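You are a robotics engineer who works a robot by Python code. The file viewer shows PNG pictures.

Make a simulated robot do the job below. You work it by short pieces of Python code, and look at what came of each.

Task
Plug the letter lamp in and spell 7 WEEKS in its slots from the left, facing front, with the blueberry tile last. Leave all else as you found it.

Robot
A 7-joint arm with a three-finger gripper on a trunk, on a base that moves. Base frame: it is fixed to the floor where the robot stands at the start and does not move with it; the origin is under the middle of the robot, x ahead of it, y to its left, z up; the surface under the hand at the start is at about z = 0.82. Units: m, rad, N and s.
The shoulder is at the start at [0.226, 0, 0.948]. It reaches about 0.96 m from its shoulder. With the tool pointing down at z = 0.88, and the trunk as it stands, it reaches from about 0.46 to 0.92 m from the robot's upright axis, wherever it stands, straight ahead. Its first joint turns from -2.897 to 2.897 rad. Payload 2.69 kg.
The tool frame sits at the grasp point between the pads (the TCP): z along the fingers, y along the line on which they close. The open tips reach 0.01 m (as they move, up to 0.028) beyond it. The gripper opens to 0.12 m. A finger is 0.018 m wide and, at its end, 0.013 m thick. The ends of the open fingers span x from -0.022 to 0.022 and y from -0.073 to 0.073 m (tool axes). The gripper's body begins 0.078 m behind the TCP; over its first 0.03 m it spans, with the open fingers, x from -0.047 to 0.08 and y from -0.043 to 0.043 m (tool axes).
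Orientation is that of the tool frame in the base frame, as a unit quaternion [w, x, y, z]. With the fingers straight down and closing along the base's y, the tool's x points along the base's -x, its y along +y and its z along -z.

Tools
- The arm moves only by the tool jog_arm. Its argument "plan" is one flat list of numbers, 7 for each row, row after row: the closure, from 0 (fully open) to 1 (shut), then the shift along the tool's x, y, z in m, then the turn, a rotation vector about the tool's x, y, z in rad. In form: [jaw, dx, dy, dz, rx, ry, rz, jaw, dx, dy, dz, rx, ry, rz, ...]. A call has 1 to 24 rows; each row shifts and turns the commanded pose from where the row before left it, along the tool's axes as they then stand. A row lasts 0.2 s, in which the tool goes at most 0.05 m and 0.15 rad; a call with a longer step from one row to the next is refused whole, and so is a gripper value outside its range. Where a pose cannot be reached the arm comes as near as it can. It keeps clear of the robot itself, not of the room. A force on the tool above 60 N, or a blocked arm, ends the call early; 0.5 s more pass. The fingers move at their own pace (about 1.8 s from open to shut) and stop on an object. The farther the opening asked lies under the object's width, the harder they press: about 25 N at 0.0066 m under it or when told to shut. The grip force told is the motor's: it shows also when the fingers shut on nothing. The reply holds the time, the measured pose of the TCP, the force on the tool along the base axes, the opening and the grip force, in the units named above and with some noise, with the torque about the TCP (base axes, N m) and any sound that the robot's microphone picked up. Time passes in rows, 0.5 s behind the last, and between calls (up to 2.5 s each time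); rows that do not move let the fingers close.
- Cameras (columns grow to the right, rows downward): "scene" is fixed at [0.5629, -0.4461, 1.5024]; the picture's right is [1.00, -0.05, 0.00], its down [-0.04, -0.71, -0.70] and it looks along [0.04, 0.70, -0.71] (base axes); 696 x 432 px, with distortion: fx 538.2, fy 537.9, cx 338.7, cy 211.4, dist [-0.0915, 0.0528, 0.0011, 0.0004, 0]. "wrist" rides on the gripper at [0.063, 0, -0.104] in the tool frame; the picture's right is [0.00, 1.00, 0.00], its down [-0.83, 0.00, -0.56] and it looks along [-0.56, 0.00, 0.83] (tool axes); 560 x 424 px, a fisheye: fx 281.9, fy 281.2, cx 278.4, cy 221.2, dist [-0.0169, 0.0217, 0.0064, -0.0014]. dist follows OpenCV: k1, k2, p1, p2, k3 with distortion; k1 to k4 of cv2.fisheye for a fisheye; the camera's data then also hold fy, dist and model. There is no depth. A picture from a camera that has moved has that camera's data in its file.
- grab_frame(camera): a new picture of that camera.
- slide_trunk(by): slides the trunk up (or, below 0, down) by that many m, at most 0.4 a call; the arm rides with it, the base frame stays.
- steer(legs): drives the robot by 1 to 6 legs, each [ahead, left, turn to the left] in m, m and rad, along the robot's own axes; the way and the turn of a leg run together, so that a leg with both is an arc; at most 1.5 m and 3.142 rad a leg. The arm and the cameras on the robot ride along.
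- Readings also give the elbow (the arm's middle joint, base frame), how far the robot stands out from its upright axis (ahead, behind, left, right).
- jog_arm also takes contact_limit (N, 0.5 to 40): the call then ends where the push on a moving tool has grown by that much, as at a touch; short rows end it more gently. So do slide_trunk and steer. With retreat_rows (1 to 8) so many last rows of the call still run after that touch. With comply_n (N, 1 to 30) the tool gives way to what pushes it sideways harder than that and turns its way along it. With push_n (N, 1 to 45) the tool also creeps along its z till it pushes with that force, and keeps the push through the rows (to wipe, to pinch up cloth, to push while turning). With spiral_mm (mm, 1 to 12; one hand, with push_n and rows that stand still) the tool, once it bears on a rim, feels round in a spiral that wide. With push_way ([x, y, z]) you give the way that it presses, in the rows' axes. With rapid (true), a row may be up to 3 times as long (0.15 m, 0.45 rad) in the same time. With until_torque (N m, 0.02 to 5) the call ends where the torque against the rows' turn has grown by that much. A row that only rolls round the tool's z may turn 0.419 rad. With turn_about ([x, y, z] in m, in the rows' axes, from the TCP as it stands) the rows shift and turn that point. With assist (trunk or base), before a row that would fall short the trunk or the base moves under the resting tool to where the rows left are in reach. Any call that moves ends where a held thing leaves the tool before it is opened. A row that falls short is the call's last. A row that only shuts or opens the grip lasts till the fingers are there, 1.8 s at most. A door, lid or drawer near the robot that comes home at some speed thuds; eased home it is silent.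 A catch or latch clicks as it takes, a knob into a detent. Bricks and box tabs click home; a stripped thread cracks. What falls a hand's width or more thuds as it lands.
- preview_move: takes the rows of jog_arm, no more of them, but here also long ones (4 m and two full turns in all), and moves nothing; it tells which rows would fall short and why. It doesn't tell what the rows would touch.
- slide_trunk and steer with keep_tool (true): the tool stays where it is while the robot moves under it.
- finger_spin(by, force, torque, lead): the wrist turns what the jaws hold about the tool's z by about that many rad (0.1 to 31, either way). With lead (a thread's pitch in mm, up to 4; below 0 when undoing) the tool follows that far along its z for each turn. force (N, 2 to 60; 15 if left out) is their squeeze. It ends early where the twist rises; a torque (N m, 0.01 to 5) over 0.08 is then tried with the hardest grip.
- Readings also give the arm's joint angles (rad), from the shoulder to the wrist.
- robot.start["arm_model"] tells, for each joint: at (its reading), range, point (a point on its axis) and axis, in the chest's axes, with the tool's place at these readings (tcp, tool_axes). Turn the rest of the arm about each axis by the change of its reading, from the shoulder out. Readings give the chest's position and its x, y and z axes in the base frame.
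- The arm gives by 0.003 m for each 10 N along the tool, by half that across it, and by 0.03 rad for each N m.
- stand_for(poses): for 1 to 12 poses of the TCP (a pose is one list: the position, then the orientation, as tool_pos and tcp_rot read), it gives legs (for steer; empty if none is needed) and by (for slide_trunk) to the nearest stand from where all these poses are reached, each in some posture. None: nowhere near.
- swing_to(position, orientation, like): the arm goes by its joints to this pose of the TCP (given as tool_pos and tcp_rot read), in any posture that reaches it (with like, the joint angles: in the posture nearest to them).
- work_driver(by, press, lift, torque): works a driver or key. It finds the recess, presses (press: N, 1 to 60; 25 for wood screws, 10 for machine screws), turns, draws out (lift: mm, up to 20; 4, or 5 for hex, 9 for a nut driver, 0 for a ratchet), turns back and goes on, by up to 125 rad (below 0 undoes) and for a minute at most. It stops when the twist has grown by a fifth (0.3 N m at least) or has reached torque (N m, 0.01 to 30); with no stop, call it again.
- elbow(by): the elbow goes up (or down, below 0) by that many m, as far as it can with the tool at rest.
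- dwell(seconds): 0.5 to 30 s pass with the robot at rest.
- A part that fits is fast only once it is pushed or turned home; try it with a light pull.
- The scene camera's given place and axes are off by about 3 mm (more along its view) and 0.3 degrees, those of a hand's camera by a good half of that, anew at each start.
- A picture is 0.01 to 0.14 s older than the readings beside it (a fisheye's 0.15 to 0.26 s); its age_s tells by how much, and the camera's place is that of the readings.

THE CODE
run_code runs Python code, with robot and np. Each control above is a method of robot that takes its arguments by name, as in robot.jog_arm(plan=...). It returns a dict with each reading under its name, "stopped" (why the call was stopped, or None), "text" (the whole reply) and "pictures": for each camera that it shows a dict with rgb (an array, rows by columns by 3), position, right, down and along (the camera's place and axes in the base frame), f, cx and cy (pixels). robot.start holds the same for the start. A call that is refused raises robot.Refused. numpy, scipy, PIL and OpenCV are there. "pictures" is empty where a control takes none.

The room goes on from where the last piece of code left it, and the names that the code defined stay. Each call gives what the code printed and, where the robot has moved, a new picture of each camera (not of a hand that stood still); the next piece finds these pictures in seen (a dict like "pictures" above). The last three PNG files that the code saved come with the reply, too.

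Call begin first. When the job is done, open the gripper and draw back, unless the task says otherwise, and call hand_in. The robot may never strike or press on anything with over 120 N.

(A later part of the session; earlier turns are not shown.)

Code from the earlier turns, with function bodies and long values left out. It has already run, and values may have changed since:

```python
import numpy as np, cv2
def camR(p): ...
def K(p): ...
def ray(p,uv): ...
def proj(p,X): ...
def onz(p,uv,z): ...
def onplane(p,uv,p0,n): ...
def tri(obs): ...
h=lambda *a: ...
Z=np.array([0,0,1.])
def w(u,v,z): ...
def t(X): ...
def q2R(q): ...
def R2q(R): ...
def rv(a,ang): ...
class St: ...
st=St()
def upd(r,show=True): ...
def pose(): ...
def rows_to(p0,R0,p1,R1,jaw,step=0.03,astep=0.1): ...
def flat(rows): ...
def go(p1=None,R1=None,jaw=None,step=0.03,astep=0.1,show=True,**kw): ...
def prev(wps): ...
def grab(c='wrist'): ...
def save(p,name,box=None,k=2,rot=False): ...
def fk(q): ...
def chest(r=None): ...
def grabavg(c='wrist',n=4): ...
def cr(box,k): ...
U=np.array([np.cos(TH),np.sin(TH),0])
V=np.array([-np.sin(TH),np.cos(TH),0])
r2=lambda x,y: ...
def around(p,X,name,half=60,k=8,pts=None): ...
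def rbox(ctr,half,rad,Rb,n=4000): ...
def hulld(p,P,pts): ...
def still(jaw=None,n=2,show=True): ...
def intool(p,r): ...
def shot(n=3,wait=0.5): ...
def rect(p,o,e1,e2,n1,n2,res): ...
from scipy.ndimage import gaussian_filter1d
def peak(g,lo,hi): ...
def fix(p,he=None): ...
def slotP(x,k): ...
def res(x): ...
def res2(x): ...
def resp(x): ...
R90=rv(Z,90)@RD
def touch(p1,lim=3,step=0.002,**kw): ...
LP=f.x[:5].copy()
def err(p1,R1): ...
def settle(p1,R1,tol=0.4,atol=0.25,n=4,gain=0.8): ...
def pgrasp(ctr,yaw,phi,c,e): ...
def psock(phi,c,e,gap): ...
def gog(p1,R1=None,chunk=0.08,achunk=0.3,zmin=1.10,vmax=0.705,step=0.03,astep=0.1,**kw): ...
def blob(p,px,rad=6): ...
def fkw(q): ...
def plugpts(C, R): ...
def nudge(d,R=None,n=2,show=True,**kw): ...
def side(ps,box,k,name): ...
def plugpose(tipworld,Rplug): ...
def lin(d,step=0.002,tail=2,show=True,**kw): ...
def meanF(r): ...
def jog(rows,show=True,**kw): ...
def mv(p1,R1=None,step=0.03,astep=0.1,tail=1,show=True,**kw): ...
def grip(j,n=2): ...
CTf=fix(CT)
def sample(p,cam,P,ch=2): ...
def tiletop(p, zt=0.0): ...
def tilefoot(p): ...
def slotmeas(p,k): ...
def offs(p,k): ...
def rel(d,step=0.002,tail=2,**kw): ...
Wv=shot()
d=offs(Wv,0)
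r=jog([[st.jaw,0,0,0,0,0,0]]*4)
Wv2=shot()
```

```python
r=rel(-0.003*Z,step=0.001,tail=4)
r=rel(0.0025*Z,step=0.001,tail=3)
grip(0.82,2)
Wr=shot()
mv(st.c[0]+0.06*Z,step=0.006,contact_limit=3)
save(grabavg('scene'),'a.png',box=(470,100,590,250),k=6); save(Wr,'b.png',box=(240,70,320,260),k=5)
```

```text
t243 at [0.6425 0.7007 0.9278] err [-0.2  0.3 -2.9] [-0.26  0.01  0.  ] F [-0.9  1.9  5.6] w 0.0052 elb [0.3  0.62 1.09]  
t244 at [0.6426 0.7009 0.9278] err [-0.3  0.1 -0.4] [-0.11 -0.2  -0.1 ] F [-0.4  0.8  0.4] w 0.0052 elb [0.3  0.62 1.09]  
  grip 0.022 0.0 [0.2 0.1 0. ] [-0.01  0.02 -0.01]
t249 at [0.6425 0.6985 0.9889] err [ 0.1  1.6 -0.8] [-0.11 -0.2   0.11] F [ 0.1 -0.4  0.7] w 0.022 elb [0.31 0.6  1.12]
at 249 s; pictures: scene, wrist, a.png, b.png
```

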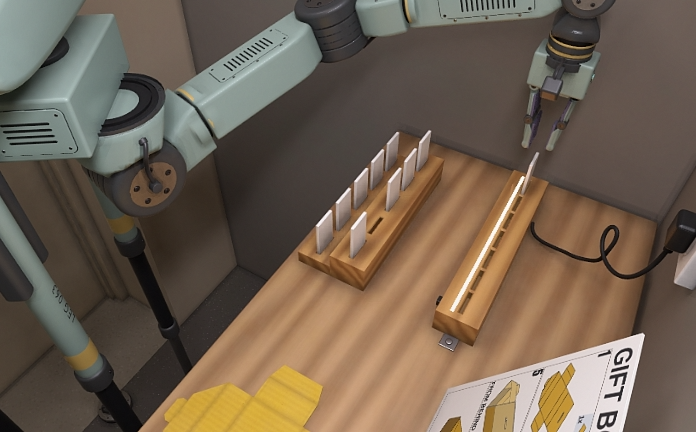

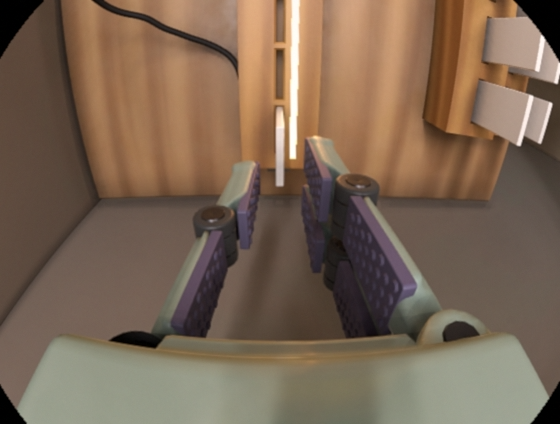

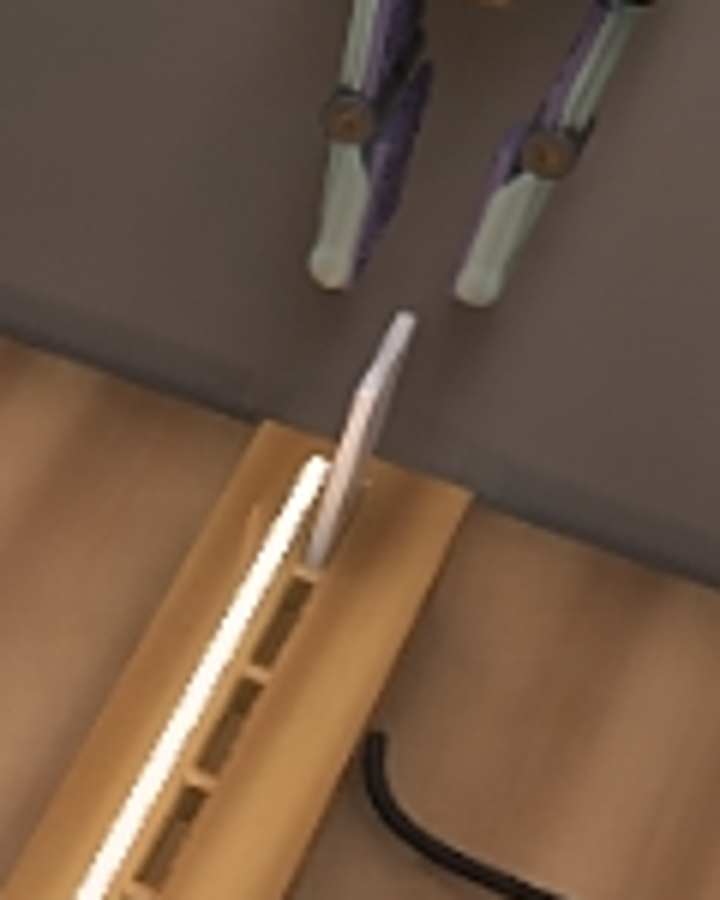

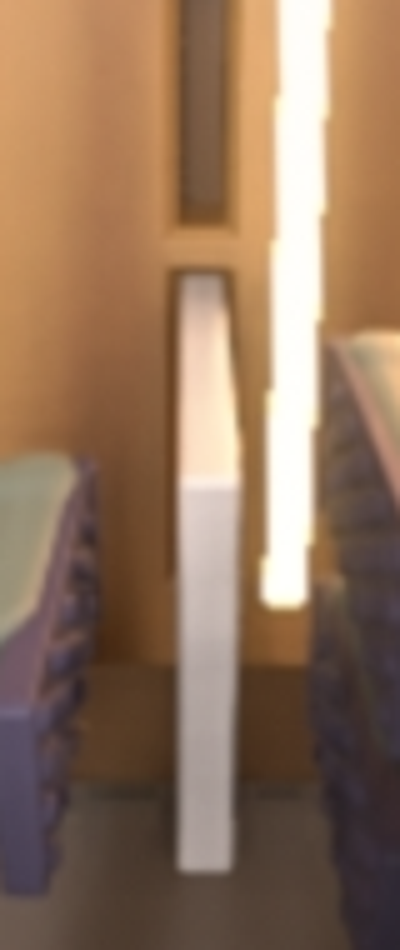

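```python
RACK={'7':(0.4627,0.4812,0.9335),'W':(0.4627,0.5968,0.9335),'Eb':(0.4627,0.4234,0.9335),'S':(0.4627,0.6546,0.9335),
      'Ef':(0.4025,0.5390,0.9062),'K':(0.4025,0.6546,0.9062),'B':(0.4025,0.4812,0.9062)}
def travel(p1,z=1.025):
    p0=st.c[0]; a_=p0.copy(); a_[2]=z; b_=np.array(p1).copy(); b_[2]=z
    if abs(p0[2]-z)>0.004: mv(a_,step=0.02,tail=0,show=False)
    mv(b_,step=0.025,tail=1)
def approach(name):
    u,v,z=RACK[name]; st.jaw=0.81
    travel(w(u,v,z),1.0)
    mv(w(u,v,z+0.042),step=0.01,show=False)
    r=mv(w(u,v,z),step=0.004,contact_limit=4,tail=1)
    if r['stopped']: raise RuntimeError('touch')
    for i in range(3):
        p=shot(n=2); yc,xc,L,yaw=tiletop(p,p['tp'][2]-z)
        if abs(yc)<0.0008 and abs(xc)<0.0009: break
        if abs(yc)>0.005 or abs(xc)>0.005 or abs(L-0.0395)>0.002: raise RuntimeError('odd measure')
        rel(p['tR']@np.array([xc,yc,0])*0.8)
    save(p,'b.png',box=(220,60,340,300),k=4); return p
def take():
    grip(0.92,1); r=grip(1.0,3)
    if not 0.0035<r['grip_width']<0.0065: raise RuntimeError('grip')
    r=rel(0.027*Z,step=0.003,contact_limit=5,tail=2)
    if r['stopped']: raise RuntimeError('stuck')
def hover(k):
    g0=slotP(LP,k); travel(g0)
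    mv(np.r_[g0[:2],0.985],step=0.01,show=False)
    r=mv(np.r_[g0[:2]-0.001*U[:2],0.954],step=0.004,tail=2,contact_limit=3)
    if r['stopped']: raise RuntimeError('touch')
    p=shot(n=2); return p
p=approach('W')
```

```text
t252 at [0.4633 0.596  1.0012] err [-0.6  0.8 -1.2] [ 0.01  0.51 -0.15] F [0.7 0.  0.6] w 0.022 elb [0.11 0.61 1.14]  
t255 at [0.4627 0.5971 0.9322] err [-0.  -0.3  1.3] [ 0.21  0.15 -0.15] F [-0.8 -0.8 -0.2] w 0.022 elb [0.11 0.62 1.11]  
  tile top: y [0.61 5.02 0.35 4.84] x near,far 19.58 -20.01 len 39.59
at 256 s; pictures: scene, wrist, b.png
```

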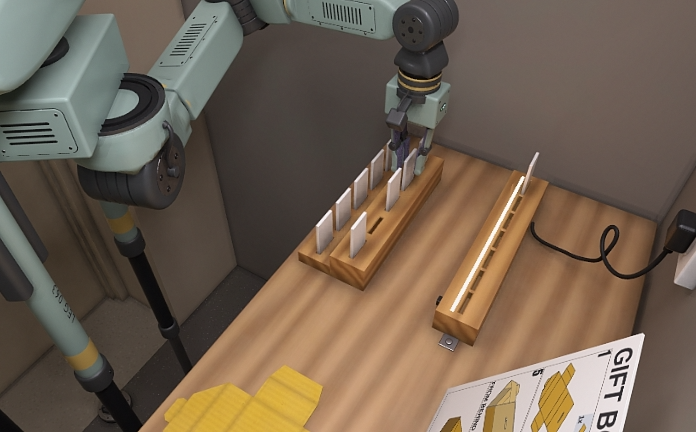

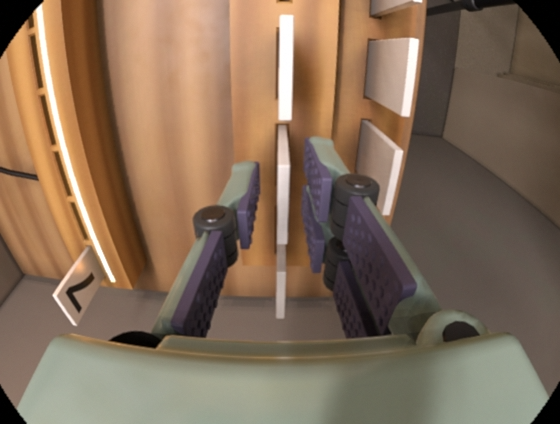

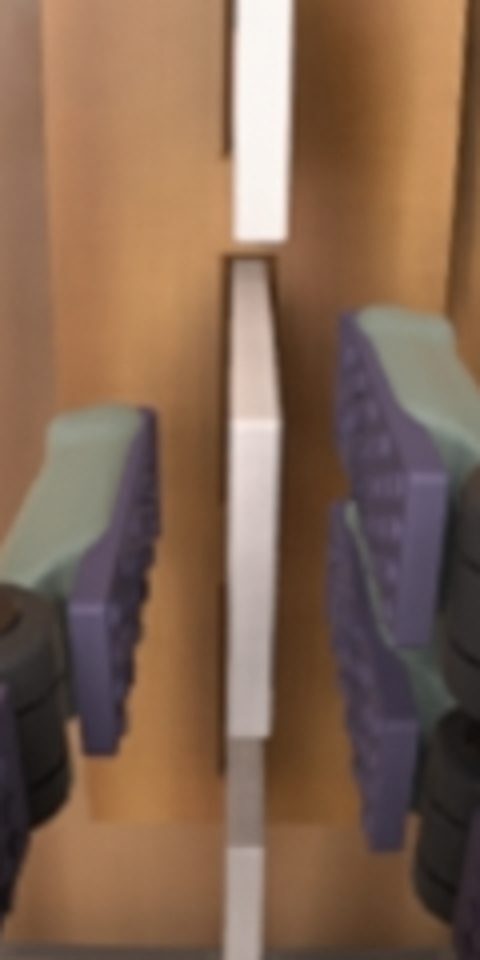

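```python
take(); p=hover(1)
def slotmeas(p,k):
    zl=p['tp'][2]-0.8648
    g0=p['tR'].T@(slotP(LP,k)-p['tp'])
    ys=g0[1]+np.arange(-0.008,0.016,0.0001)
    xr=np.linspace(0.031,0.05,20) if k<6 else np.linspace(0.0,0.0,1)
    pr=np.mean([sample(p,CTf,np.c_[np.full(len(ys),g0[0]+x),ys,np.full(len(ys),zl)],0) for x in xr],0)
    i0=20+np.argmin(gaussian_filter1d(pr,20)[20:150]); lo=pr[i0-15:i0+15].mean()
    def cross(s_):
        hi=pr[np.clip(i0+s_*52,0,len(pr)-1)]; th=hi-0.35*(hi-lo); i=int(np.clip(i0+s_*52,1,len(pr)-2))
        while pr[i]>th: i-=s_
        return i+s_*(th-pr[i])/(pr[i+s_]-pr[i])
    a_,b_=cross(-1),cross(1); yc=ys[0]+(a_+b_)/2*0.0001
    pb=np.mean([sample(p,CTf,np.c_[np.full(len(ys),g0[0]+x),ys,np.full(len(ys),zl)],2) for x in xr],0)
    wt=np.clip(pb-0.5*(pb.max()+np.median(pb)),0,None); yl=(wt*ys).sum()/wt.sum()
    xs=g0[0]+np.arange(0.020,0.032,0.0001)
    pr=np.mean([sample(p,CTf,np.c_[xs,np.full(len(xs),yc+dy),np.full(len(xs),zl)],0) for dy in np.linspace(-0.0015,0.0015,5)],0)
    lo=pr[-15:].mean(); hi=np.sort(pr)[-20]; th=hi-0.35*(hi-lo); i=len(pr)-16
    while pr[i]<th: i-=1
    xe=xs[0]+(i+(pr[i]-th)/(pr[i]-pr[i+1]))*0.0001
    return xe-0.0257,yc,0,(b_-a_)*0.0001,yl-yc,g0
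d=offs(Wv,0); d=offs(p,1); save(p,'b.png',box=(240,70,320,190),k=8)
```

```text
grip 0.0099 0.1 [-0.1  0.   0.1] [-0.01  0.    0.01]
  grip 0.0052 23.4 [-0.  -0.1 -0.2] [ 0.   -0.02 -0.01]
t260 at [0.4634 0.5964 0.9601] err [-0.7  0.7 -0.3] [-0.08  0.    0.07] F [ 0.1  0.4 -0.1] w 0.0052 elb [0.11 0.62 1.12]  
t263 at [0.6455 0.649  1.025 ] err [-1.4  2.3  0. ] [-0.05  0.15 -0.05] F [ 0.5 -0.2 -0.6] w 0.0052 elb [0.3  0.59 1.15]  
t267 at [0.6422 0.6513 0.9523] err [1.  0.  1.7] [0.   0.   0.11] F [-0.1  0.2 -0.5] w 0.0052 elb [0.29 0.61 1.12]  
  tile [-0.61 -0.54  4.93] slot [ 0.49 -0.87  7.98 11.31] yaw 0 guess [ 2.11 -2.73] -> move uv [ 0.33 -1.1 ] z 0.9431
  tile [-0.57  0.24  5.15] slot [-1.17  0.29  8.04 11.42] yaw 0 guess [ 0.2  -1.79] -> move uv [-0.05  0.61] z 0.9523
at 267 s; pictures: scene, wrist, b.png
```

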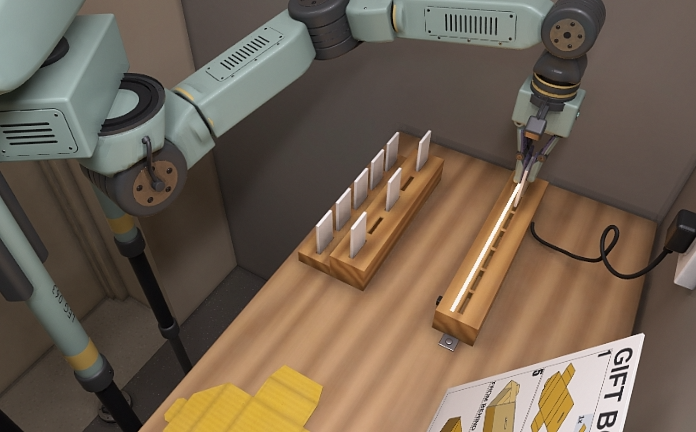

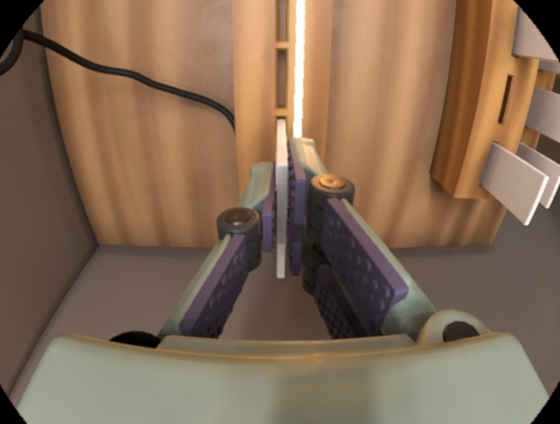

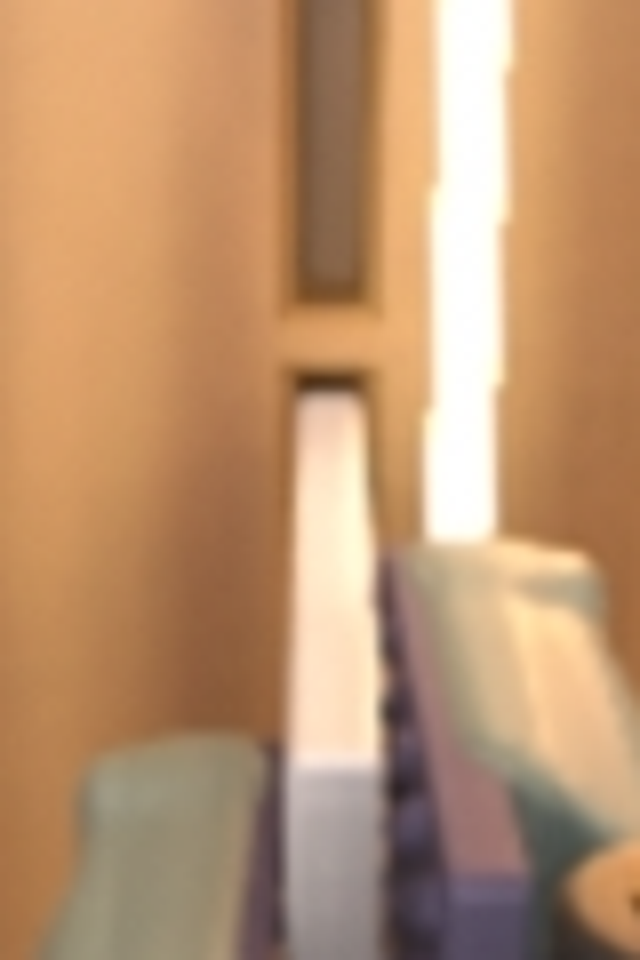

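```python
def insert(k,p,offf=None):
    offf=offf or offs
    d=offf(p,k)
    if np.linalg.norm(d)>0.006: raise RuntimeError('odd')
    rel(0.9*d+(0.9475-p['tp'][2])*Z)
    for i in range(6):
        p=shot(n=2); d=offf(p,k)
        if np.linalg.norm(d)>0.004: raise RuntimeError('odd')
        if np.abs(t(d)).max()>0.0007 and i<3:
            rel(0.7*d); continue
        r=rel(-0.009*Z+0.5*d,step=0.001,tail=3,contact_limit=3.5)
        if not r['stopped'] or r['tool_pos'][2]<0.9415: break
        p=shot(n=2); d=offf(p,k); rel(0.002*Z+0.8*d)
    else: raise RuntimeError('not in')
    for i in range(3):
        r=rel(-0.016*Z,step=0.001,tail=2,contact_limit=4)
        if r['tool_pos'][2]<0.9305: break
        print('  stopped early'); raise RuntimeError('early')
    r=rel(-0.002*Z,step=0.001,tail=4); r=rel(0.0018*Z,step=0.001,tail=3)
    p=shot(n=2); save(p,'b.png',box=(240,70,320,290),k=5); return p
def release():
    grip(0.82,2); r=rel(0.05*Z,step=0.006,contact_limit=3,tail=0)
    if r['stopped']: raise RuntimeError('touch')
p=insert(1,p)
```

```text
tile [-0.57  0.24  5.15] slot [-1.17  0.29  8.04 11.42] yaw 0 guess [ 0.2  -1.79] -> move uv [-0.05  0.61] z 0.9523
t268 at [0.6445 0.6514 0.9495] err [-1.8  0.5 -0.8] [-0.1   0.05  0.07] F [-0.9 -0.1 -0.2] w 0.0052 elb [0.29 0.61 1.12]  
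  tile [-0.64  0.31  5.16] slot [-0.94  0.81  8.33 11.45] yaw 0 guess [0.19 0.51] -> move uv [-0.5  0.3] z 0.9495
t272 at [0.6425 0.6523 0.9393] err [ 0.6 -0.4  0.6] [-0.07  0.04  0.05] F [ 0.  -0.1 -0.5] w 0.0052 elb [0.29 0.62 1.11]  
t275 at [0.643  0.6519 0.9281] err [-0.1  0.1 -4.4] [-0.05  0.03  0.04] F [ 0.1  0.9 -0.1] w 0.0052 elb [0.29 0.62 1.11] STOP stopped in row 14: the force on the tool changed by as much as was ask 
t276 at [0.6429 0.6518 0.9281] err [ 0.1  0.1 -2. ] [0. 0. 0.] F [-0.1  0.2  4.2] w 0.0052 elb [0.29 0.62 1.11]  
t277 at [0.6429 0.6518 0.9281] err [ 0.1  0.1 -0.2] [ 0.1  -0.05 -0.  ] F [-0.3  0.1  0.4] w 0.0052 elb [0.29 0.62 1.11]
at 278 s; pictures: scene, wrist, b.png
```

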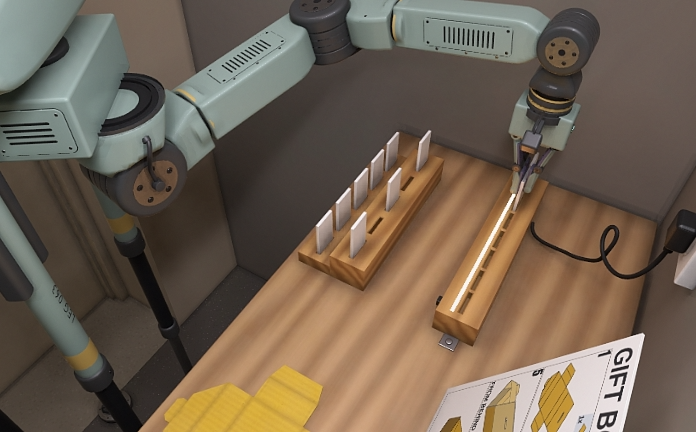

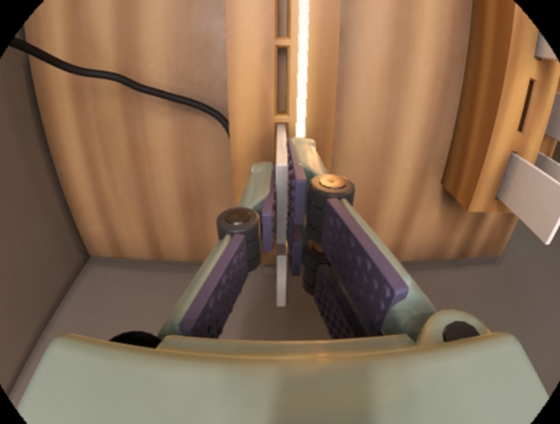

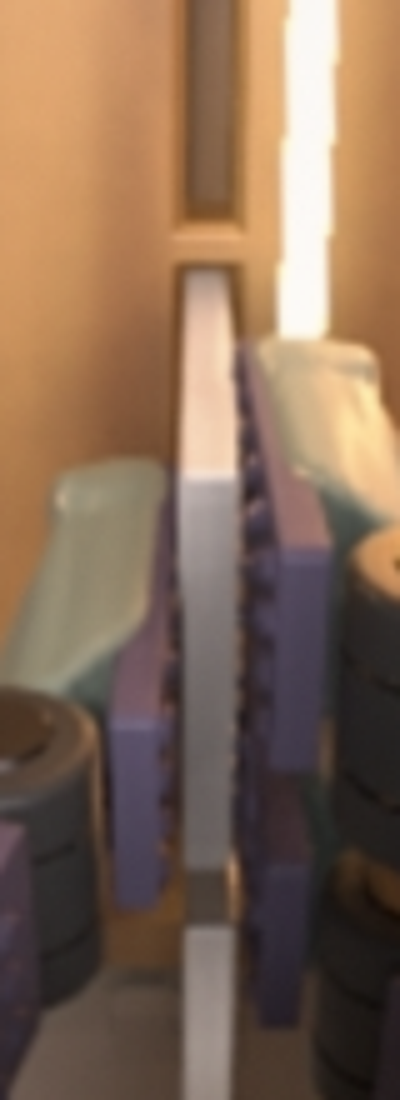

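```python
release()
r=prev([(w(0.643,0.652,1.0),R90),(w(0.4627,0.4234,1.0),R90),(w(0.4627,0.4234,0.9335),R90),(w(0.4627,0.4234,1.025),R90)])
if 'every row' in r['text']: p=approach('Eb')
```

```text
grip 0.022 0.1 [0.  0.1 0.1] [-0.    0.02  0.  ]
t281 at [0.6439 0.6511 0.978 ] err [-0.9  0.7  0. ] [ 0.05 -0.03 -0.  ] F [ 1.  -0.   0.2] w 0.022 elb [0.29 0.61 1.13]  
6 every row is in reach
t285 at [0.4622 0.4243 0.9999] err [ 0.5 -0.9  0.1] [ 0.    0.   -0.05] F [-0.5 -1.2  0.3] w 0.022 elb [0.16 0.61 1.17]  
t289 at [0.463  0.4242 0.9327] err [-0.3 -0.8  0.8] [0.   0.   0.11] F [ 0.5 -0.   0.7] w 0.022 elb [0.16 0.62 1.14]  
  tile top: y [0.34 4.75 0.25 4.69] x near,far 21.08 -18.15 len 39.23
t290 at [0.4632 0.4212 0.9336] err [-0.6  1.3 -0.3] [-0.   -0.    0.07] F [-0.6  0.3  0.2] w 0.022 elb [0.16 0.62 1.14]  
  tile top: y [-0.18  4.8  -0.24  4.65] x near,far 18.92 -20.96 len 39.88
t291 at [0.4621 0.4229 0.9329] err [0.8 0.  0.5] [-0.   -0.    0.05] F [0.3 0.2 0. ] w 0.022 elb [0.16 0.62 1.14]  
  tile top: y [0.63 4.85 0.32 4.63] x near,far 19.75 -19.76 len 39.51
at 292 s; pictures: scene, wrist, b.png
```

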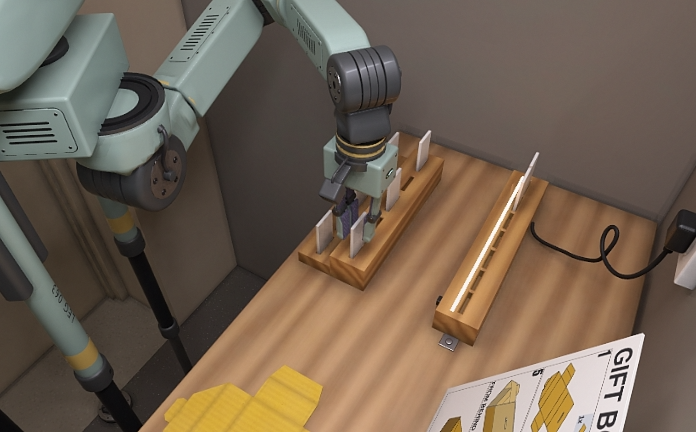

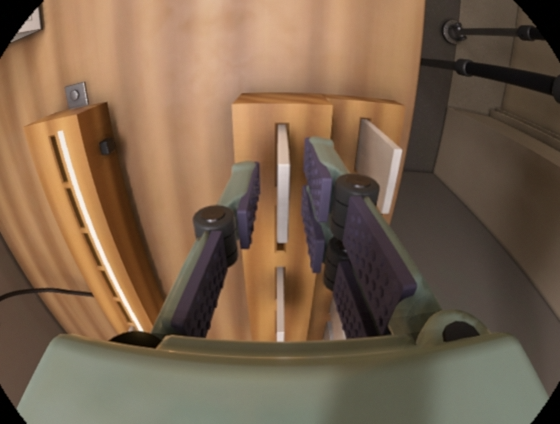

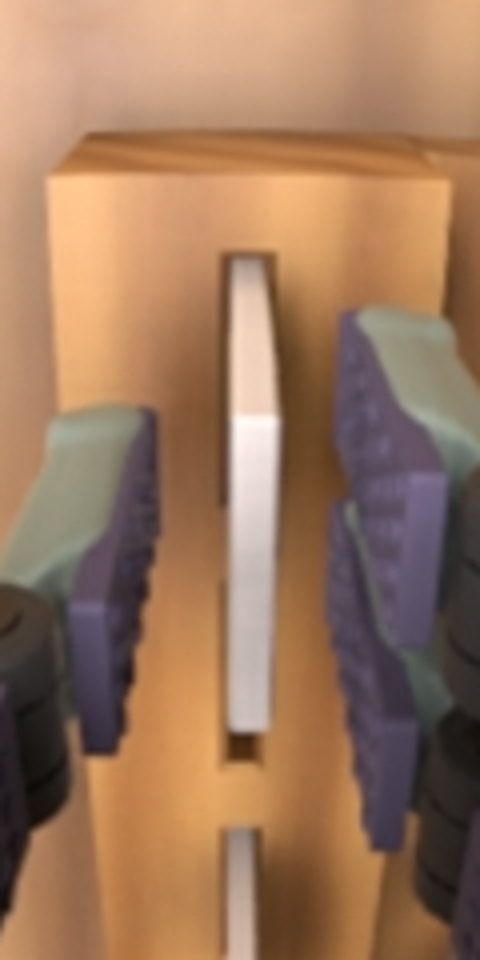

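```python
take(); p=hover(2); p=insert(2,p)
```

```text
grip 0.0102 0.2 [-0.1  0.3  0.1] [-0.01  0.    0.01]
  grip 0.0053 23.7 [-0.1  0.  -0.2] [-0.01  0.02  0.  ]
t296 at [0.4635 0.423  0.9627] err [-1.2 -0.1 -2.6] [-0.   -0.    0.02] F [ 0.   0.2 -0.2] w 0.0053 elb [0.16 0.62 1.16]  
t300 at [0.641  0.6011 1.0223] err [2.9 3.6 2.7] [-0.05 -0.1   0.11] F [0.2 0.4 0.3] w 0.0053 elb [0.3  0.6  1.16]  
t303 at [0.6438 0.6057 0.9534] err [-0.9 -0.9  0.6] [ 0.    0.   -0.05] F [ 0.1 -0.3 -0.6] w 0.0053 elb [0.29 0.61 1.12]  
  tile [-0.88  0.27  5.21] slot [ 1.08  1.18  8.03 11.31] yaw 0 guess [ 0.81 -0.13] -> move uv [-0.91 -1.96] z 0.9534
t305 at [0.6425 0.6034 0.949 ] err [-0.1 -0.2 -1.1] [-0.15 -0.05  0.12] F [-0.4 -0.2  0.1] w 0.0053 elb [0.29 0.61 1.12]  
  tile [-0.91  0.17  5.17] slot [-1.11  0.19  8.11 11.56] yaw 0 guess [-1.31 -1.47] -> move uv [-0.02  0.2 ] z 0.949
t308 at [0.6429 0.6055 0.9392] err [-0.5 -2.1  0. ] [0.05 0.01 0.08] F [-0.1  0.6 -0.4] w 0.0053 elb [0.29 0.62 1.12]  
t311 at [0.6423 0.605  0.9297] err [ 0.2 -1.  -6.5] [-0.17  0.12  0.06] F [ 0.8 -0.2  0.1] w 0.0053 elb [0.28 0.62 1.11] STOP stopped in row 13: the force on the tool changed by as much as was ask 
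t313 at [0.6425 0.6048 0.9297] err [-0.2  0.2 -2. ] [ 0.05 -0.15 -0.16] F [-0.6  2.3  4.2] w 0.0053 elb [0.28 0.62 1.11]  
t314 at [0.6422 0.6047 0.9298] err [ 0.1  0.3 -0.3] [-0.1   0.05 -0.15] F [0.4 2.1 2.6] w 0.0053 elb [0.28 0.62 1.11]
at 314 s; pictures: scene, wrist, b.png
```

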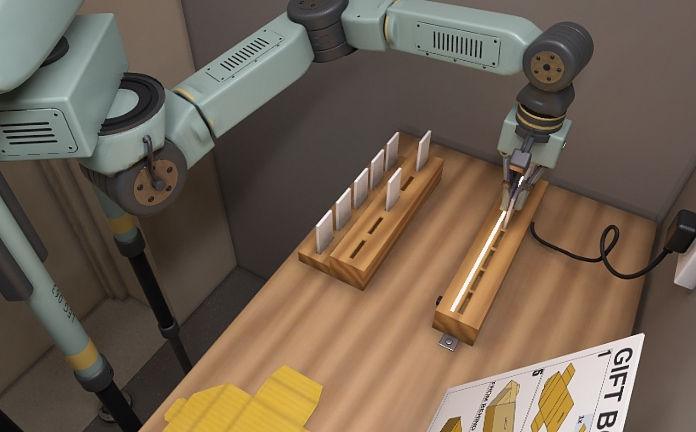

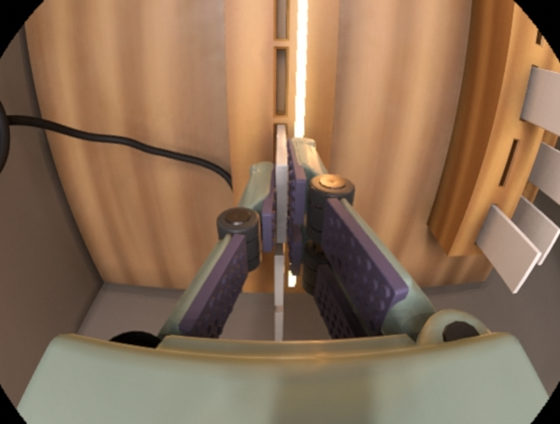

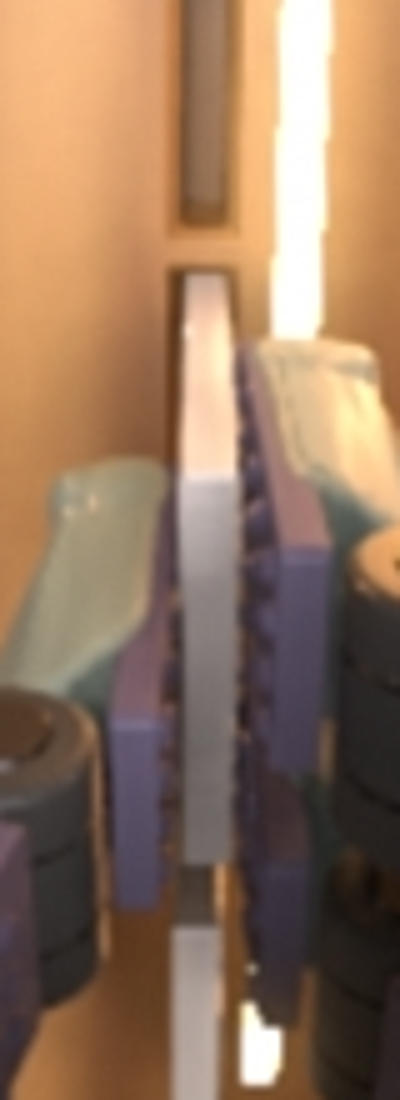

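```python
release()
u,v,z=RACK['Ef']
r=prev([(w(0.643,0.605,1.0),R90),(w(u,v,1.0),R90),(w(u,v,z),R90),(w(u,v,1.025),R90)])
if 'every row' in r['text']: p=approach('Ef')
```

```text
grip 0.022 0.1 [0.1 0.5 0.2] [ 0.01 -0.   -0.02]
t318 at [0.6415 0.6045 0.9799] err [ 0.8  0.5 -0.3] [ 0.49 -0.13 -0.15] F [-0.  -0.1  0. ] w 0.022 elb [0.29 0.61 1.13]  
7 every row is in reach
t321 at [0.4009 0.5407 0.9993] err [ 1.6 -1.7  0.7] [ 0.15  0.05 -0.05] F [-0.1  0.2 -0.5] w 0.022 elb [0.05 0.59 1.15]  
t326 at [0.4029 0.5383 0.9068] err [-0.4  0.7 -0.6] [ 0.26 -0.01 -0.05] F [-0.3 -0.1 -0.4] w 0.022 elb [0.05 0.6  1.11]  
  tile top: y [-0.41  4.89 -0.44  4.96] x near,far 19.79 -19.91 len 39.7
at 327 s; pictures: scene, wrist, b.png
```

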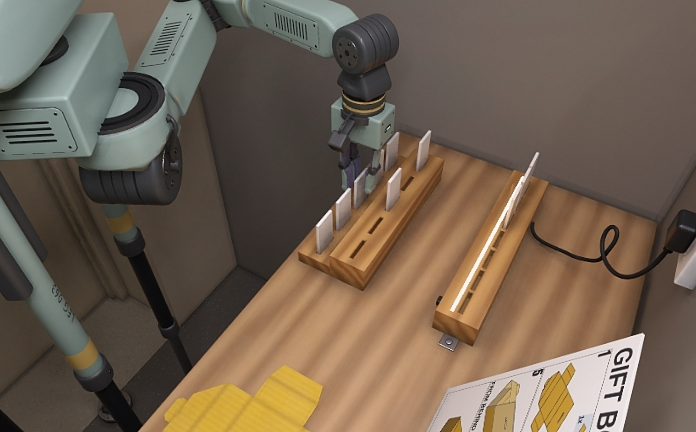

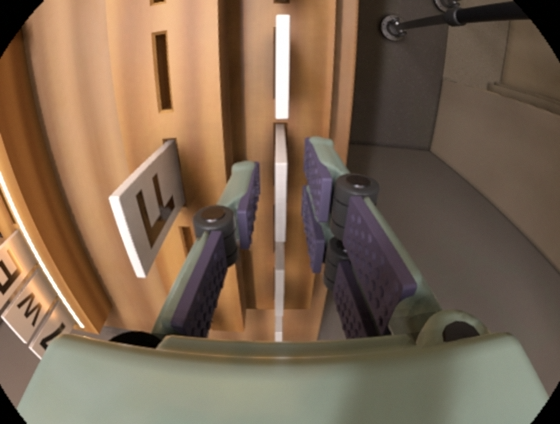

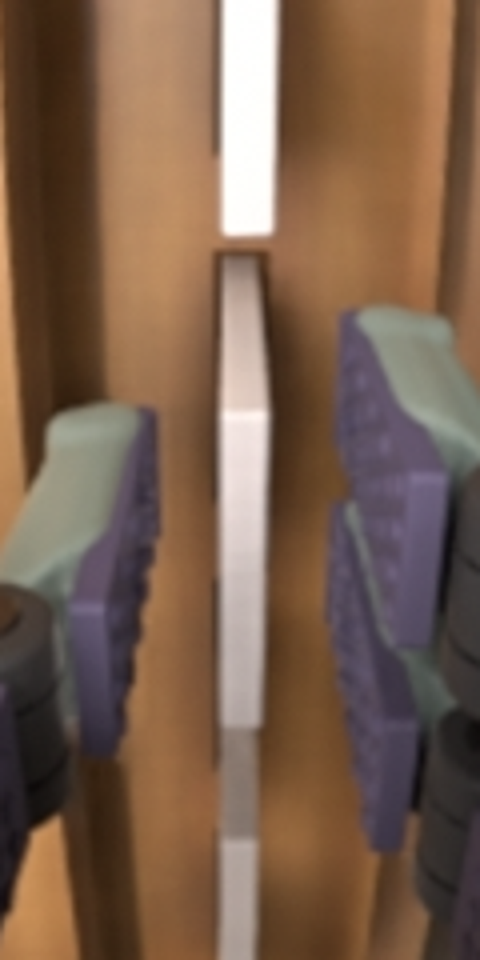

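```python
travel.__defaults__=(1.032,)
take(); rel(0.045*Z,step=0.008,tail=0); p=hover(3); p=insert(3,p)
```

```text
grip 0.0099 0.2 [0.1 0.2 0.3] [0.04 0.   0.  ]
  grip 0.0052 23.9 [ 0.  -0.3 -0.1] [-0.03 -0.02  0.02]
t331 at [0.4039 0.5384 0.9345] err [-1.2  0.1 -0.9] [-0.   -0.05 -0.38] F [0.  0.1 0.2] w 0.0052 elb [0.06 0.6  1.12]  
t332 at [0.4041 0.5378 0.9797] err [-1.   0.7 -0.8] [-0.16 -0.08 -0.26] F [-1.  -0.8 -0.6] w 0.0052 elb [0.06 0.6  1.14]  
t336 at [0.6451 0.5573 1.0335] err [-1.4  0.9 -1.5] [ 0.11  0.2  -0.05] F [-0.7  1.2  1.9] w 0.0052 elb [0.3  0.59 1.18]  
t339 at [0.6424 0.5564 0.9544] err [ 0.3  1.8 -0.4] [ 0.26  0.25 -0.05] F [-0.1  0.  -0.2] w 0.0052 elb [0.29 0.61 1.15]  
  tile [-0.52  0.18  5.18] slot [-2.5   0.82  8.44 11.55] yaw 0 guess [-2.17 -0.94] -> move uv [-0.64  1.99] z 0.9545
t341 at [0.6419 0.558  0.9472] err [ 0.1  1.4 -0.1] [ 0.18  0.18 -0.03] F [ 0.2 -0.5 -0.1] w 0.0052 elb [0.28 0.61 1.14]  
  tile [-0.55  0.14  5.09] slot [-1.11 -0.09  8.22 11.57] yaw 0 guess [-0.53 -1.45] -> move uv [0.23 0.56] z 0.9473
t344 at [0.6414 0.5585 0.9402] err [ 0.8  0.8 -2.1] [-0.38  0.13  0.13] F [ 1.4 -0.   0.3] w 0.0052 elb [0.28 0.61 1.14]  
t348 at [0.6419 0.5588 0.9303] err [ 0.   0.2 -7.5] [-0.22 -0.06 -0.06] F [-0.2 -0.5  0.4] w 0.0052 elb [0.29 0.61 1.14] STOP stopped in row 12: the force on the tool changed by as much as was ask 
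t349 at [0.6414 0.5591 0.9302] err [ 0.4 -0.3 -1.9] [0.11 0.2  0.16] F [ 1.  -1.4  2.4] w 0.0052 elb [0.28 0.61 1.14]  
t350 at [0.6413 0.5586 0.9302] err [0.4 0.3 0.5] [-0.18  0.15  0.11] F [ 2.2 -0.2  0.5] w 0.0052 elb [0.28 0.61 1.14]
at 350 s; pictures: scene, wrist, b.png
```

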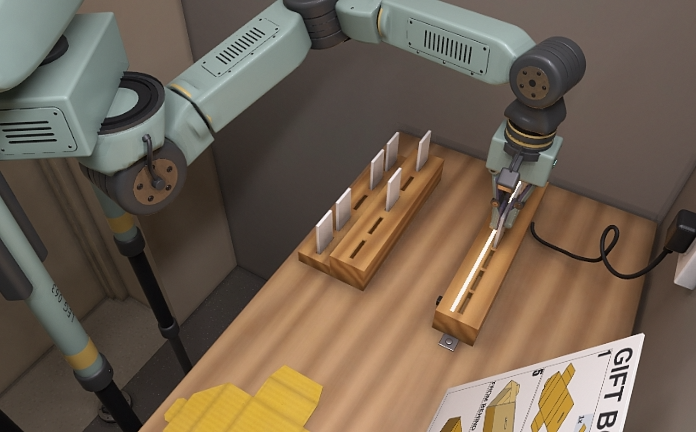

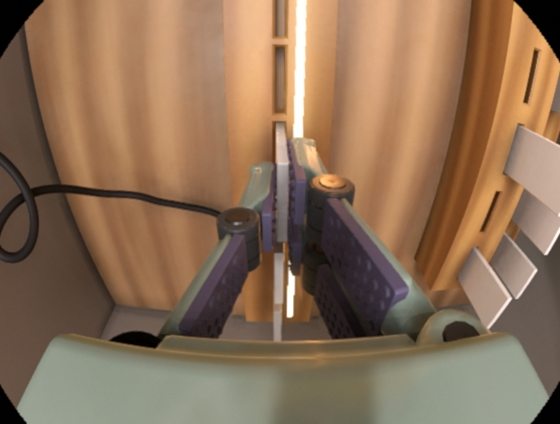

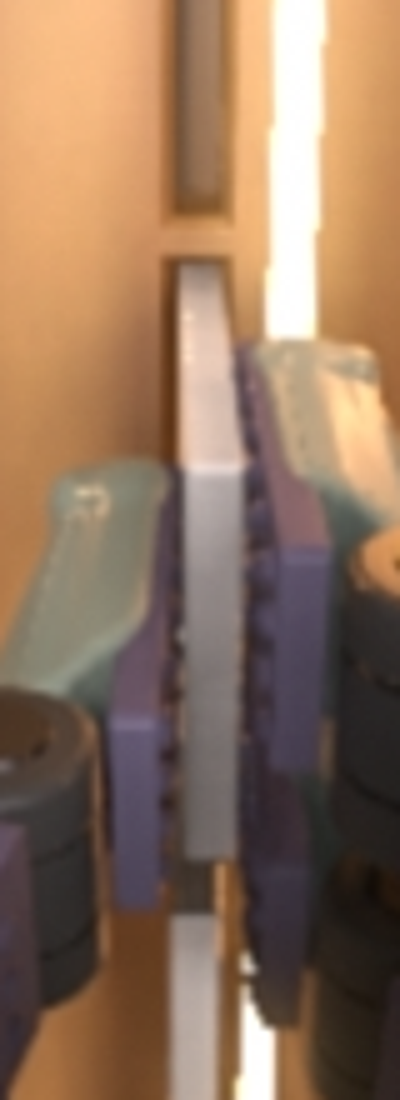

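```python
rel(0.0005*U,tail=1); release()
u,v,z=RACK['K']
r=prev([(w(0.643,0.558,1.0),R90),(w(u,v,1.0),R90),(w(u,v,z),R90),(w(u,v,1.032),R90)])
if 'every row' in r['text']: p=approach('K')
```

```text
t351 at [0.6416 0.5583 0.9291] err [0.5 0.5 1.4] [ 0.07 -0.26 -0.08] F [ 1.  -0.3 -0.4] w 0.0052 elb [0.29 0.61 1.14]  
  grip 0.0221 0.0 [ 0.2 -0.1  0. ] [-0.01 -0.03  0.04]
t354 at [0.6411 0.5583 0.981 ] err [ 0.8  0.2 -1.2] [ 0.03 -0.13 -0.04] F [-0.4 -0.5 -0.3] w 0.0221 elb [0.29 0.6  1.16]  
7 every row is in reach
t358 at [0.4045 0.6524 1.0002] err [-2.   2.2 -0.2] [-0.15 -0.05  0.11] F [0.8 0.9 0.7] w 0.0221 elb [0.06 0.6  1.14]  
t362 at [0.4028 0.6556 0.9058] err [-0.3 -1.   0.4] [0.31 0.1  0.11] F [-0.7 -0.8 -0.1] w 0.0221 elb [0.05 0.61 1.1 ]  
  tile top: y [0.55 5.06 0.35 4.74] x near,far 20.16 -20.01 len 40.17
at 363 s; pictures: scene, wrist, b.png
```

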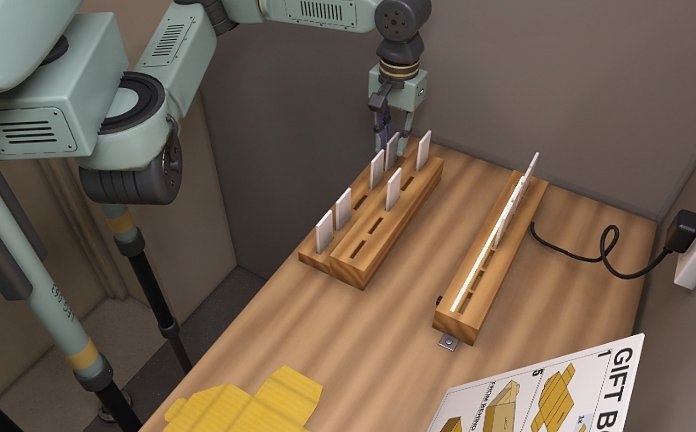

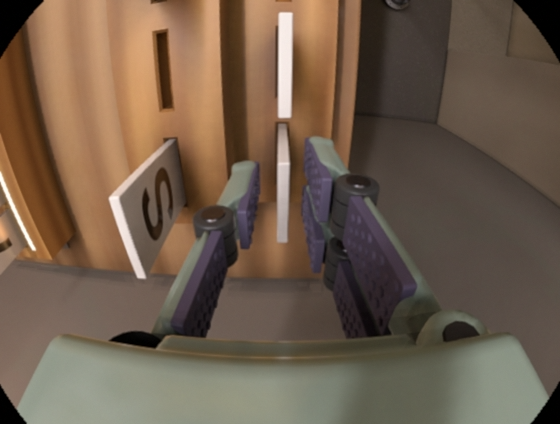

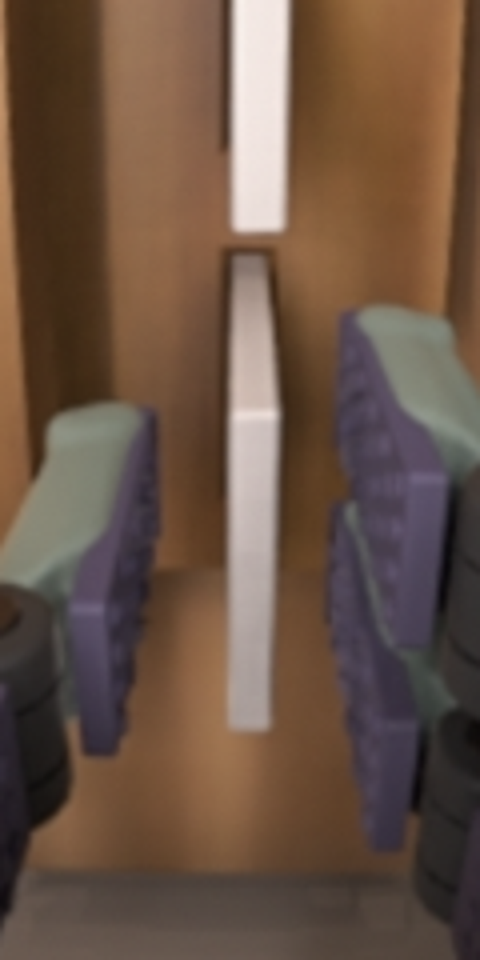

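```python
import inspect
def insert(k,p,offf=None):
    offf=offf or offs
    d=offf(p,k)
    if np.linalg.norm(d)>0.006: raise RuntimeError('odd')
    rel(0.9*d+(0.9482-p['tp'][2])*Z)
    for i in range(6):
        p=shot(n=2); d=offf(p,k)
        if np.linalg.norm(d)>0.004: raise RuntimeError('odd')
        if np.abs(t(d)).max()>0.0007 and i<3:
            rel(0.7*d); continue
        r=rel(-0.009*Z+0.5*d,step=0.001,tail=3,contact_limit=3.5)
        if not r['stopped'] or r['tool_pos'][2]<0.9415: break
        p=shot(n=2); d=offf(p,k); rel(0.002*Z+0.8*d)
    else: raise RuntimeError('not in')
    r=rel(-0.016*Z,step=0.001,tail=2,contact_limit=4)
    if r['tool_pos'][2]>0.9315: raise RuntimeError('early')
    r=rel(-0.002*Z,step=0.001,tail=4); r=rel(0.0018*Z,step=0.001,tail=3)
    p=shot(n=2); save(p,'b.png',box=(240,70,320,290),k=5); return p
take(); rel(0.045*Z,step=0.008,tail=0); p=hover(4); p=insert(4,p)
```

```text
grip 0.01 0.0 [-0.2  0.1 -0. ] [ 0.   -0.06  0.  ]
  grip 0.0053 23.6 [0.  0.2 0. ] [-0.01 -0.03 -0.01]
t367 at [0.4022 0.6555 0.9344] err [ 0.4 -0.2 -1.3] [-0.03  0.01 -0.12] F [-0.3  0.4  0.1] w 0.0053 elb [0.05 0.6  1.11]  
t369 at [0.4028 0.6564 0.9766] err [-0.2 -1.   1.9] [-0.02  0.01 -0.08] F [-1.1 -0.2  1.4] w 0.0053 elb [0.05 0.6  1.13]  
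t373 at [0.6456 0.5102 1.0297] err [-2.1  1.5  2.3] [-0.05  0.15 -0.05] F [ 0.4  0.4 -0.2] w 0.0053 elb [0.3  0.58 1.18]  
t377 at [0.6419 0.511  0.9558] err [ 0.7  0.6 -1.8] [ 0.1  -0.05 -0.05] F [-0.4 -0.3 -0.2] w 0.0053 elb [0.29 0.6  1.15]  
  tile [0.19 0.21 5.03] slot [-1.36 -0.4   8.33 11.75] yaw 0 guess [-0.68 -1.81] -> move uv [0.61 1.55] z 0.9558
t378 at [0.6425 0.5134 0.9467] err [ 0.3 -0.6  0.2] [ 0.07 -0.04 -0.03] F [ 0.3 -0.1 -0.3] w 0.0053 elb [0.3  0.6  1.14]  
  tile [0.19 0.2  5.12] slot [ 0.31 -0.1   8.34 11.73] yaw 0 guess [ 1.44 -1.18] -> move uv [ 0.3  -0.12] z 0.9471
t382 at [0.6417 0.5127 0.9373] err [1.2 0.2 0.6] [ 0.05 -0.03 -0.02] F [ 0.4  0.  -0.1] w 0.0053 elb [0.3  0.61 1.14]  
t385 at [0.6424 0.5131 0.9275] err [ 0.1 -0.2 -5.8] [0.09 0.08 0.14] F [ 0.5 -1.3 -0.5] w 0.0053 elb [0.29 0.61 1.14] STOP stopped in row 13: the force on the tool changed by as much as was ask 
t386 at [0.6421 0.5131 0.9274] err [ 0.3 -0.1 -1.9] [-0.05  0.15 -0.  ] F [ 1.  -2.1  4. ] w 0.0053 elb [0.29 0.61 1.14]  
t387 at [0.6423 0.513  0.9275] err [ 0.1  0.1 -0.2] [-0.15 -0.05 -0.  ] F [ 0.4 -0.7  0.4] w 0.0053 elb [0.29 0.61 1.14]
at 388 s; pictures: scene, wrist, b.png
```

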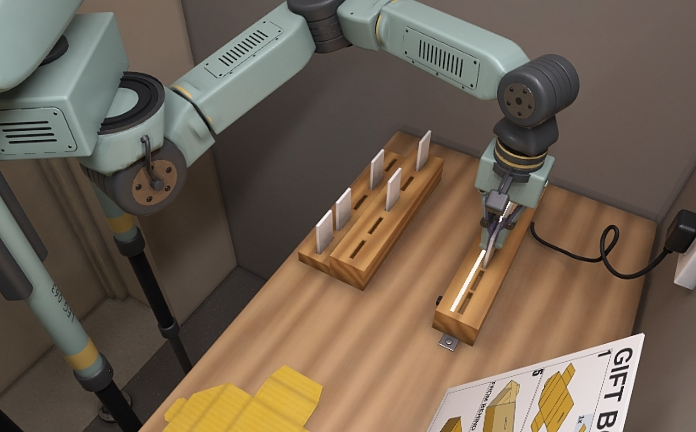

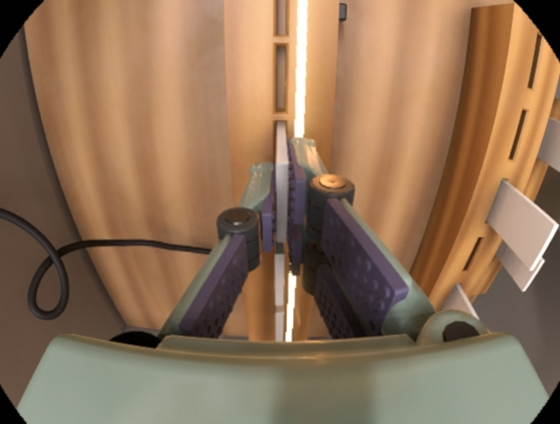

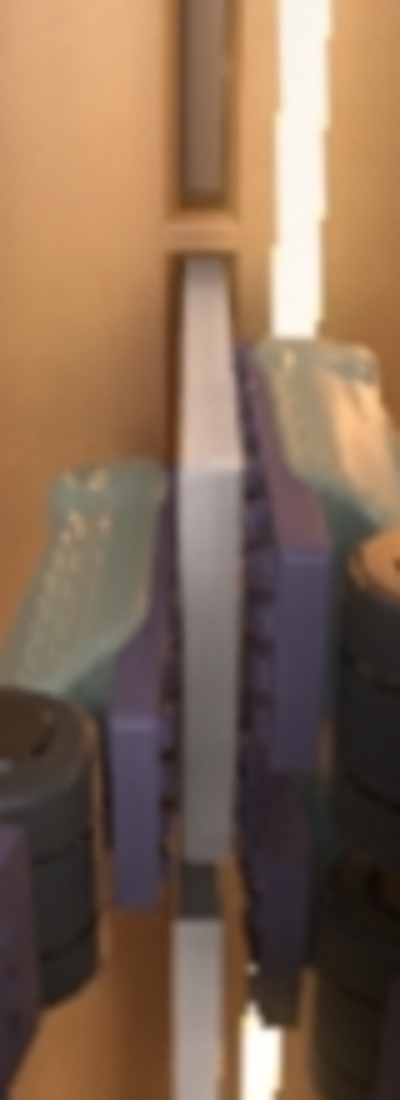

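```python
release(); p=approach('S')
```

```text
grip 0.022 0.1 [ 0.1  0.1 -0. ] [-0.02  0.05  0.02]
t391 at [0.6399 0.5126 0.978 ] err [ 2.5  0.5 -0.6] [-0.08 -0.02  0.  ] F [-0.2 -0.3  0.6] w 0.022 elb [0.3  0.6  1.16]  
t394 at [0.4625 0.6534 1.0023] err [ 0.2  1.2 -2.3] [0.05 0.1  0.11] F [-0.6  0.2  0.3] w 0.022 elb [0.12 0.61 1.14]  
t398 at [0.4646 0.6558 0.9339] err [-1.9 -1.2 -0.4] [0.11 0.2  0.11] F [ 0.1 -0.7  0.2] w 0.022 elb [0.11 0.62 1.11]  
  tile top: y [0.32 4.86 0.29 4.7 ] x near,far 20.95 -18.72 len 39.68
t400 at [0.4634 0.6558 0.9341] err [-0.4 -1.7 -0.5] [0.02 0.04 0.07] F [-0.2 -0.2  0.1] w 0.022 elb [0.11 0.62 1.11]  
  tile top: y [0.81 4.94 0.68 4.48] x near,far 20.1 -19.71 len 39.81
at 400 s; pictures: scene, wrist, b.png
```

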